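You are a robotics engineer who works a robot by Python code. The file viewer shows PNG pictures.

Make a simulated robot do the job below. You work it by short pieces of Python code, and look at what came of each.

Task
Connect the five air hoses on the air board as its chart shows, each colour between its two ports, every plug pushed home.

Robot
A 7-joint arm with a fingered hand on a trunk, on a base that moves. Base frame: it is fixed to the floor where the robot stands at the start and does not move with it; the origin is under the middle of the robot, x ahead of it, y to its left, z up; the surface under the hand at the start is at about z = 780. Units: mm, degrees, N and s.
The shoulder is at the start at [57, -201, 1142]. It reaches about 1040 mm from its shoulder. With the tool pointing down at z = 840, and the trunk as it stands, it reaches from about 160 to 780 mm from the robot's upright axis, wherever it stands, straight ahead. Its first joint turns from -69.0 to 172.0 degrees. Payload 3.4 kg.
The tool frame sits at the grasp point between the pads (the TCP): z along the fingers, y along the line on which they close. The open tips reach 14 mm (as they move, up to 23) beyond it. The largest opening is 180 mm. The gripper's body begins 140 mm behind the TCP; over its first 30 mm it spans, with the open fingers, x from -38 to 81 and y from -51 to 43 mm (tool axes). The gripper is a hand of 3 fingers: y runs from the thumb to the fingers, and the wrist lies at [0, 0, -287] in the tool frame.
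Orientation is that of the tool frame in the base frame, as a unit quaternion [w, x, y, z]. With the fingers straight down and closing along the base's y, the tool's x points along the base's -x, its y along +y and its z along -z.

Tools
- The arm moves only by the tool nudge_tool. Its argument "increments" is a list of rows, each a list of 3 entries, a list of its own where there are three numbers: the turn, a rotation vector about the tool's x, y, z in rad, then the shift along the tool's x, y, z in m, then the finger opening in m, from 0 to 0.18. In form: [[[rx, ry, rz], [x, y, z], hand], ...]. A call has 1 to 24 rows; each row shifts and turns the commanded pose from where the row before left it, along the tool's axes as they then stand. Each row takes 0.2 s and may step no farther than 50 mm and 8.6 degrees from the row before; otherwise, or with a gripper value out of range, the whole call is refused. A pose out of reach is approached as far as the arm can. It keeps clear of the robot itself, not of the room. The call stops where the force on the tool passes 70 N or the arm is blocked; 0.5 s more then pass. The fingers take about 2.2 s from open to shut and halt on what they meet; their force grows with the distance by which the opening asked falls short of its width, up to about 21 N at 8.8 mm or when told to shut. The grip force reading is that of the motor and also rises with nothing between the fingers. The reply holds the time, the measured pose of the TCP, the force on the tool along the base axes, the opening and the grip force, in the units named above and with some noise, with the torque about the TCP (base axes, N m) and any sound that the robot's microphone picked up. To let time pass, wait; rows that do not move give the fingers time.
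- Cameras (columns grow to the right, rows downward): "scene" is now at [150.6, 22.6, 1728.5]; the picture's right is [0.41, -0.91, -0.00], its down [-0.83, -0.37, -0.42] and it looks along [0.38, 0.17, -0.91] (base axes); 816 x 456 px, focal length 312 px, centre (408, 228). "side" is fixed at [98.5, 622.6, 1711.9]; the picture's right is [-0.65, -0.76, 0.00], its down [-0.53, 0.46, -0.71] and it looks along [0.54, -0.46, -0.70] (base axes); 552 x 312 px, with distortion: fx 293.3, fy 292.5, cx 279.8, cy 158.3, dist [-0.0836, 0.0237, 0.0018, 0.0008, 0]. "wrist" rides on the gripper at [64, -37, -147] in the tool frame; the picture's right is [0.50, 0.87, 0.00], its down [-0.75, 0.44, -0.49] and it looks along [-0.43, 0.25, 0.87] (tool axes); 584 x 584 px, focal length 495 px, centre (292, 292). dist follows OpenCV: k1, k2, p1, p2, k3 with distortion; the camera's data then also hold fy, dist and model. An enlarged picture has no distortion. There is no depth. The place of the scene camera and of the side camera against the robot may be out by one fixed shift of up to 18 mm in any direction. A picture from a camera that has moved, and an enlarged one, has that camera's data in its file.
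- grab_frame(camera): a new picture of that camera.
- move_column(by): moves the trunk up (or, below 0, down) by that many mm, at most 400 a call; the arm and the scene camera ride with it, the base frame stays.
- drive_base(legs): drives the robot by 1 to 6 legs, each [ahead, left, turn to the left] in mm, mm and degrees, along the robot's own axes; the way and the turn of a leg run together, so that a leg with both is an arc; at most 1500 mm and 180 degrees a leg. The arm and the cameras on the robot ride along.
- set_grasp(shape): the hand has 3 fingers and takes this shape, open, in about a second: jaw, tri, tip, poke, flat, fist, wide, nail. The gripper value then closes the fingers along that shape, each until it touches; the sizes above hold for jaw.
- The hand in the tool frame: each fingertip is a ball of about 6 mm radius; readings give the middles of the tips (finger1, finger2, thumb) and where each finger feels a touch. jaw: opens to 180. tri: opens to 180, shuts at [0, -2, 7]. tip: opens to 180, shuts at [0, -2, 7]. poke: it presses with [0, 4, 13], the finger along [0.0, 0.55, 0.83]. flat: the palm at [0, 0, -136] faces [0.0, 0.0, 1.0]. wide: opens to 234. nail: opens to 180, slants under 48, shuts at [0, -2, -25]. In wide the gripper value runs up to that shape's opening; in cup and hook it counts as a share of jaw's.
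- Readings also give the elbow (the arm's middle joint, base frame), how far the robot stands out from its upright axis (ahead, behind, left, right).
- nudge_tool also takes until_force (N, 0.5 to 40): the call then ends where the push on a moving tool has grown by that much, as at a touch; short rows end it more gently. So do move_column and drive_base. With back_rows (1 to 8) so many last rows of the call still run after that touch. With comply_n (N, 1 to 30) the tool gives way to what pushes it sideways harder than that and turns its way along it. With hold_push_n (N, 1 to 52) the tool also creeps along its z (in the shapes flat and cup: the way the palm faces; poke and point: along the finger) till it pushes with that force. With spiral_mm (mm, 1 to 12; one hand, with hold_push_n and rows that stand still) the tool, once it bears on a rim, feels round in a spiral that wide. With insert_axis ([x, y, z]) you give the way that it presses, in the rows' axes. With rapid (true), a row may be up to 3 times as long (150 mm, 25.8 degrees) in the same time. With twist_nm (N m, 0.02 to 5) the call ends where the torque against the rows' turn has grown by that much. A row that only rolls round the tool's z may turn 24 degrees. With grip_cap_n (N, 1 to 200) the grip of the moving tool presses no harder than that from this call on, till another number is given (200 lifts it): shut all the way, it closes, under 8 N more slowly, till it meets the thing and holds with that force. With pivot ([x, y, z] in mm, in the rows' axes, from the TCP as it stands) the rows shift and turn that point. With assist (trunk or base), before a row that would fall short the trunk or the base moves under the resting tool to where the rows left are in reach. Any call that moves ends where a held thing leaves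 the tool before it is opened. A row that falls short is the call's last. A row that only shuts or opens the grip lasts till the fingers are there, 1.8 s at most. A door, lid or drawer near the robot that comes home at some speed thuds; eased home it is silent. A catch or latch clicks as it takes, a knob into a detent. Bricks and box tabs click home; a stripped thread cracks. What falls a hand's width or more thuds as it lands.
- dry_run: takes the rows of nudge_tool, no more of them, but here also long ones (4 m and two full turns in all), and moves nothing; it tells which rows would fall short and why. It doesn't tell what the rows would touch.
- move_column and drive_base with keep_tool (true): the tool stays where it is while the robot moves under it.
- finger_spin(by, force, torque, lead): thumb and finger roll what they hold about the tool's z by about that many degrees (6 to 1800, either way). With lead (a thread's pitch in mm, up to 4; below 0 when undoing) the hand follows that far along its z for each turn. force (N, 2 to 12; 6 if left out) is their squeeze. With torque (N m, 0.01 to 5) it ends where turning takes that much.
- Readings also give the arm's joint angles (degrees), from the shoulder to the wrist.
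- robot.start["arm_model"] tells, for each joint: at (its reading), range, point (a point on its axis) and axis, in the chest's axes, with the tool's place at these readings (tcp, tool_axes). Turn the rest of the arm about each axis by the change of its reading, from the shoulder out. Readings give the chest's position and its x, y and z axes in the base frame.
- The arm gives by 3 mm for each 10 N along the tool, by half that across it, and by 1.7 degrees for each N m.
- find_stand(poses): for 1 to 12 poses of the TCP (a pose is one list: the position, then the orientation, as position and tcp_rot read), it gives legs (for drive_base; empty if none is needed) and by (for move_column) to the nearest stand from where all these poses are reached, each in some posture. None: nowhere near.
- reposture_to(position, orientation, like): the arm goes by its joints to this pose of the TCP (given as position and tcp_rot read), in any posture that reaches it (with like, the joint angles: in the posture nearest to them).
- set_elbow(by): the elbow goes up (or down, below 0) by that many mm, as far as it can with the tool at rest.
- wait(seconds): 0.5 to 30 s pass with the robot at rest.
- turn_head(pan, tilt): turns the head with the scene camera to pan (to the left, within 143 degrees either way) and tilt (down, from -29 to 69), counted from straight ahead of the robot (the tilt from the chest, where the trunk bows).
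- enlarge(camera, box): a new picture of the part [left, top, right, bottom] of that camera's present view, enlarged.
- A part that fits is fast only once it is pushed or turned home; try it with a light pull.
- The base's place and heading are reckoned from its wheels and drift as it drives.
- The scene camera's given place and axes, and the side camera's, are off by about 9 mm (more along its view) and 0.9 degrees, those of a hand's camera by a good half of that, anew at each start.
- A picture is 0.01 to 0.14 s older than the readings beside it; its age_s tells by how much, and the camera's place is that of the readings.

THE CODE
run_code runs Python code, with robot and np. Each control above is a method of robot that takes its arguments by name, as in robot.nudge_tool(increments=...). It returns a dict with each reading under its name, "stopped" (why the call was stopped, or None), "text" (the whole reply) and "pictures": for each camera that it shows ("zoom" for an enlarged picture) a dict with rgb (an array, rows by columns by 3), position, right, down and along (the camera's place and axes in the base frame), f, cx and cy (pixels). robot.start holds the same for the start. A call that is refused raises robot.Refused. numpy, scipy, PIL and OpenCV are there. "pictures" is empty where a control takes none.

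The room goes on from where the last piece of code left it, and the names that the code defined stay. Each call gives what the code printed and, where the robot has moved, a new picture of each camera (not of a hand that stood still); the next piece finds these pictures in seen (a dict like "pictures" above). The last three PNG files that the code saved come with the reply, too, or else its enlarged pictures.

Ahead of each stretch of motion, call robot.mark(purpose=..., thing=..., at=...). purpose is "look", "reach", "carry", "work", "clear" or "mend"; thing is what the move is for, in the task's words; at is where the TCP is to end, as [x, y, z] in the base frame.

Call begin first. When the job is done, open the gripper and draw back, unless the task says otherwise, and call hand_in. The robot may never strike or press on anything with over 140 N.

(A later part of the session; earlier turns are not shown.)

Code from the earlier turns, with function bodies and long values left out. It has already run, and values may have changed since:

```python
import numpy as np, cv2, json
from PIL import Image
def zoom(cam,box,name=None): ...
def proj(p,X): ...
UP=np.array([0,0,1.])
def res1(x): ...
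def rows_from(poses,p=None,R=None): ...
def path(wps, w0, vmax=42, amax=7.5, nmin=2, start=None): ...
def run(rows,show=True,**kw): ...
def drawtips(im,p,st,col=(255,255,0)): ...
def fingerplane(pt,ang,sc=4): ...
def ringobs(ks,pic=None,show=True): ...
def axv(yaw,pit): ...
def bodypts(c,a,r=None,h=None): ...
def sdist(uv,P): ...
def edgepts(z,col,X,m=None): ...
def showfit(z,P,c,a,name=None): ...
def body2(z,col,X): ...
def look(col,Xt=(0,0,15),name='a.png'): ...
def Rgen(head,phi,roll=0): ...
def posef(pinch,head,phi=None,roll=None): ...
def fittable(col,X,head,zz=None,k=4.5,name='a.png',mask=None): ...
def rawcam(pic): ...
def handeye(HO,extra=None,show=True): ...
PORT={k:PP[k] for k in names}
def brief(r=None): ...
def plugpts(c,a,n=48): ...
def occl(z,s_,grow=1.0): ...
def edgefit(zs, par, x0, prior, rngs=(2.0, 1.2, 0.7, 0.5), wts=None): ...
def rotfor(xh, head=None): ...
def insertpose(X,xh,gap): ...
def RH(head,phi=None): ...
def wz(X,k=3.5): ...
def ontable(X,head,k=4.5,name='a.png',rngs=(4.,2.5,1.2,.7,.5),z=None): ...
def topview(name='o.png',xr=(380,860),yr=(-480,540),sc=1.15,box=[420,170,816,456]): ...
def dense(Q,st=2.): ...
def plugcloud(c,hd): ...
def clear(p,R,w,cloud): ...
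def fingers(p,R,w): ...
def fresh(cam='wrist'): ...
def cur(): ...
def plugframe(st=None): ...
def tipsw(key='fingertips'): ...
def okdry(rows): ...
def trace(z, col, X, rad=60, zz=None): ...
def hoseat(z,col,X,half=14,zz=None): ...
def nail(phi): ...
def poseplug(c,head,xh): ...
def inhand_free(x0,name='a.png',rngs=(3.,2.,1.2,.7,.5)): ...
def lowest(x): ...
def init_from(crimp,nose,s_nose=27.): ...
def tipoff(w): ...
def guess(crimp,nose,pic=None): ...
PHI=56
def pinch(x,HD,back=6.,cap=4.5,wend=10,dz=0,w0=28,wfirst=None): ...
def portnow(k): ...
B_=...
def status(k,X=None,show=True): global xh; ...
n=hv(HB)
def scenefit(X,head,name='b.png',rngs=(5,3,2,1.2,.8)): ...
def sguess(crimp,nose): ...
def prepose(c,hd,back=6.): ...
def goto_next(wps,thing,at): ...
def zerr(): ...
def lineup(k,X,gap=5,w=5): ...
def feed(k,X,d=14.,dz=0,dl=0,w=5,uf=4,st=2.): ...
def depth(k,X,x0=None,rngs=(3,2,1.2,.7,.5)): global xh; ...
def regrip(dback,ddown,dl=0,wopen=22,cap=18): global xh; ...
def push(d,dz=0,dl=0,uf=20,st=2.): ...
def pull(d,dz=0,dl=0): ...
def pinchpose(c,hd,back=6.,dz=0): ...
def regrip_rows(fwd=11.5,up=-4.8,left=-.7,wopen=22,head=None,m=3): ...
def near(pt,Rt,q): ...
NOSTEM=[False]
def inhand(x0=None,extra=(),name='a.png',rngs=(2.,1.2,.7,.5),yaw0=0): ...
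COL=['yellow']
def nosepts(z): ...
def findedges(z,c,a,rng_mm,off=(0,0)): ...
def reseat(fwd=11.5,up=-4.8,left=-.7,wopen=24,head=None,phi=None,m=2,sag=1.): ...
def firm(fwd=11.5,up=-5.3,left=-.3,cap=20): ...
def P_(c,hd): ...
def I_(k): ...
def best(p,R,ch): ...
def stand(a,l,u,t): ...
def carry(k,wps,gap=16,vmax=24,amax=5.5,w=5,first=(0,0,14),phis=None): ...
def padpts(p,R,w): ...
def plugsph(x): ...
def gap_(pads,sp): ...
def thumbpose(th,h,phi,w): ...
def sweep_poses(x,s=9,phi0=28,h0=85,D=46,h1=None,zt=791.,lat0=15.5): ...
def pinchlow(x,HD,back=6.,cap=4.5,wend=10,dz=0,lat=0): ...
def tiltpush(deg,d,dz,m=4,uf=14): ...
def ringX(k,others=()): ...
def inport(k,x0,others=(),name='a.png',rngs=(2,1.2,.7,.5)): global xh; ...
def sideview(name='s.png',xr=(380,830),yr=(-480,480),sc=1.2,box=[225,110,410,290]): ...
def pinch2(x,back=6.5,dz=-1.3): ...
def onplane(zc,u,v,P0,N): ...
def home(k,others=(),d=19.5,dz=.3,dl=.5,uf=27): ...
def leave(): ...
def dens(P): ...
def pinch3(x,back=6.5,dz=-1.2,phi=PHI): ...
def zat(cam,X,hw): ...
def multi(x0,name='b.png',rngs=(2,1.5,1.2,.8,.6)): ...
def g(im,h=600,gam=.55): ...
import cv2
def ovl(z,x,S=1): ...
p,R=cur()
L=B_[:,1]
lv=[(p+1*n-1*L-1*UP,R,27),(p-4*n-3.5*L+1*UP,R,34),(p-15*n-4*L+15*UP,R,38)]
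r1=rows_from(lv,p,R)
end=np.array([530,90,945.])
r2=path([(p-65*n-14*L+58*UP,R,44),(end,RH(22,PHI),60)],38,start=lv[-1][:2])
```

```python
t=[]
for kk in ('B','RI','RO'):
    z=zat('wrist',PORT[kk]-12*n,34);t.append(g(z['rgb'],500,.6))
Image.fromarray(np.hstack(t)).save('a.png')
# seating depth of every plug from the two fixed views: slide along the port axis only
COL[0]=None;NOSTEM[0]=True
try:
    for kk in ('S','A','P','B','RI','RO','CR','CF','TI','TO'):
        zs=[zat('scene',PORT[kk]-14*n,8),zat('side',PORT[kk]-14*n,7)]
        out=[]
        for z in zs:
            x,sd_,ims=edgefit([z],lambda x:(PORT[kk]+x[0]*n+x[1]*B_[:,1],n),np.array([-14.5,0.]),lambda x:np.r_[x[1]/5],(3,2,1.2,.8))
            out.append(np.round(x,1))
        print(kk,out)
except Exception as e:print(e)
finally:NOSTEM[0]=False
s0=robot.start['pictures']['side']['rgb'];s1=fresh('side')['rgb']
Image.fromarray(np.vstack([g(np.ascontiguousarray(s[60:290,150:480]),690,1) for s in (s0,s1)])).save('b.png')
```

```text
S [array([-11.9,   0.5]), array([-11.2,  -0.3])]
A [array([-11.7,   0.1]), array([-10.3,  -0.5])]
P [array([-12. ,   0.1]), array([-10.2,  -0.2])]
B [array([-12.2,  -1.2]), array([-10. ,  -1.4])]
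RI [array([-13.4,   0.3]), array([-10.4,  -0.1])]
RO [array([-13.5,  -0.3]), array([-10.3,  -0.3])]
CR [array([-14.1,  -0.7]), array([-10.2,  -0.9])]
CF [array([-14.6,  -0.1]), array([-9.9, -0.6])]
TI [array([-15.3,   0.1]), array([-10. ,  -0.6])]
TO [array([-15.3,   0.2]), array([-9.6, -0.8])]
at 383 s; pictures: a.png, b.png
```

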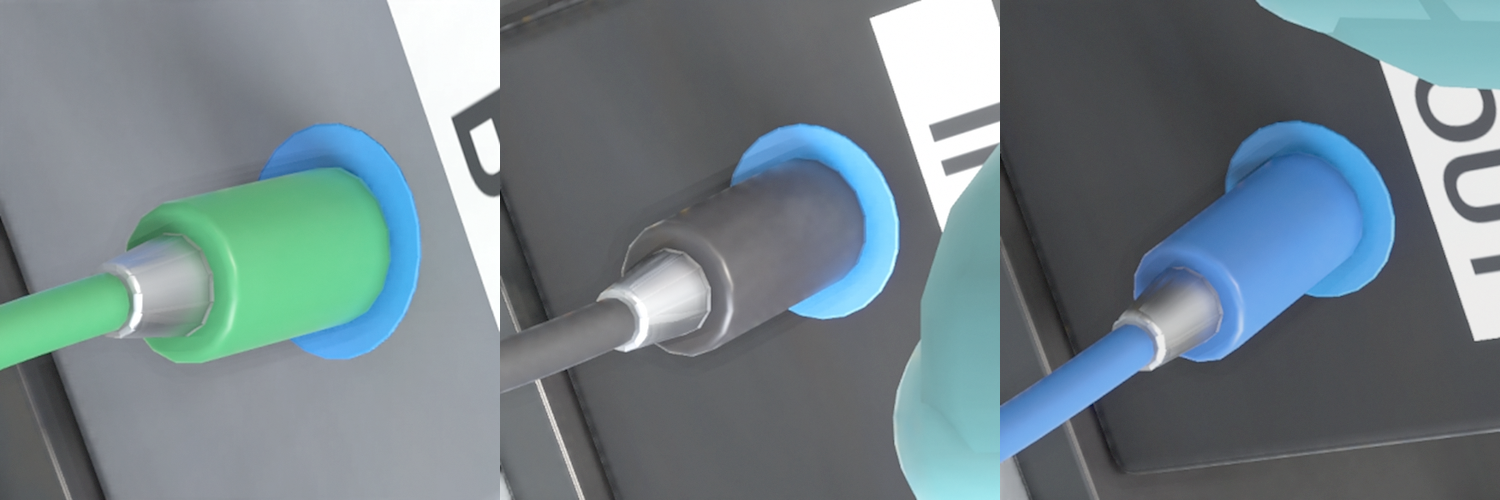

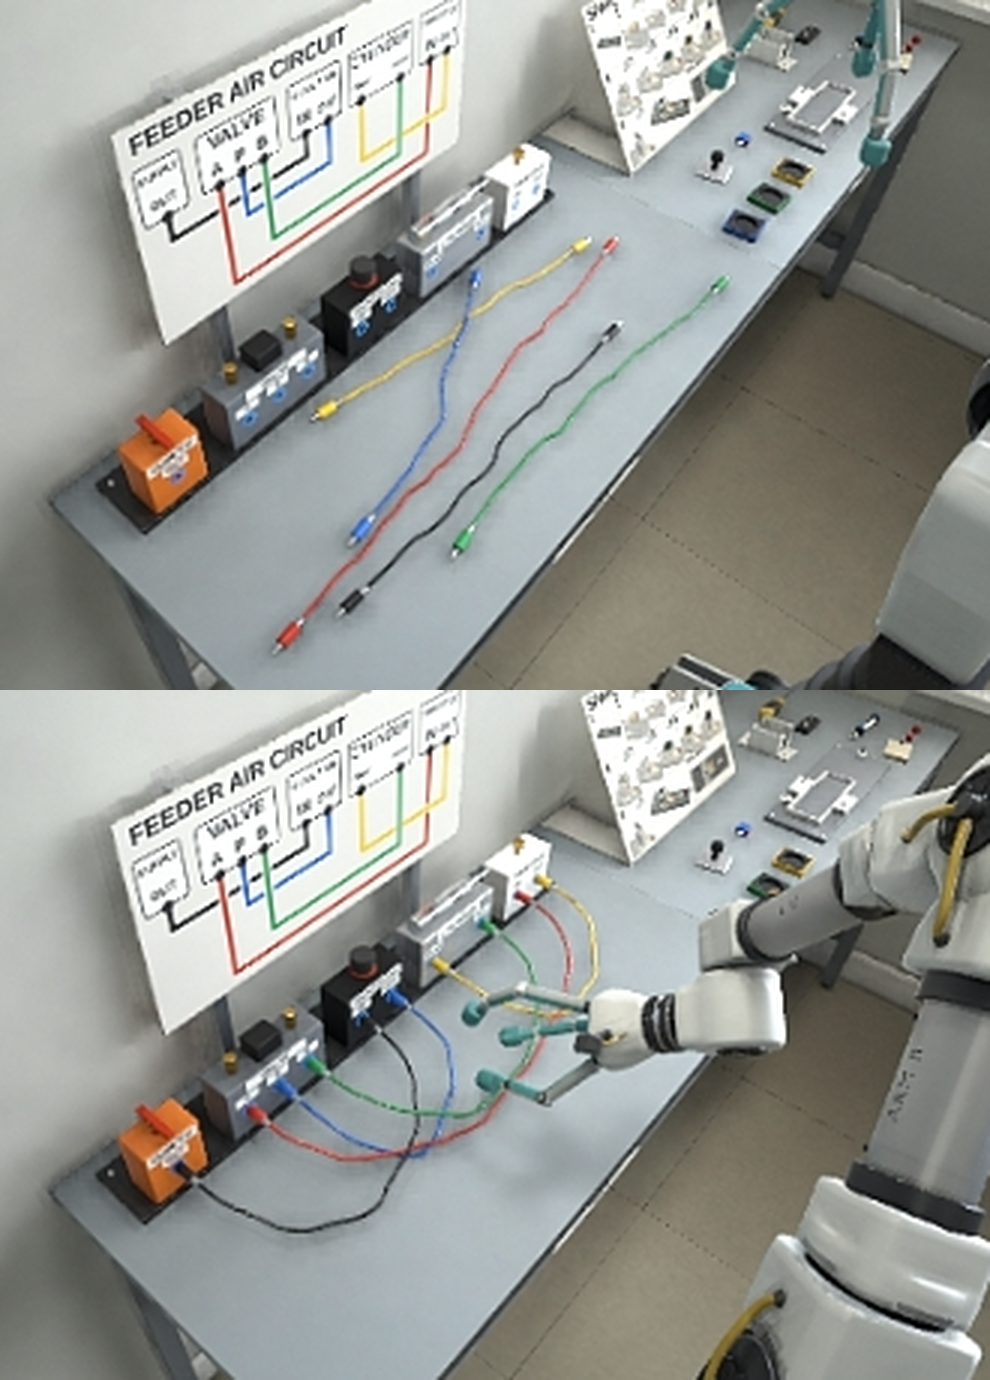

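Request:
hand_in()

```text
Handed in.
```

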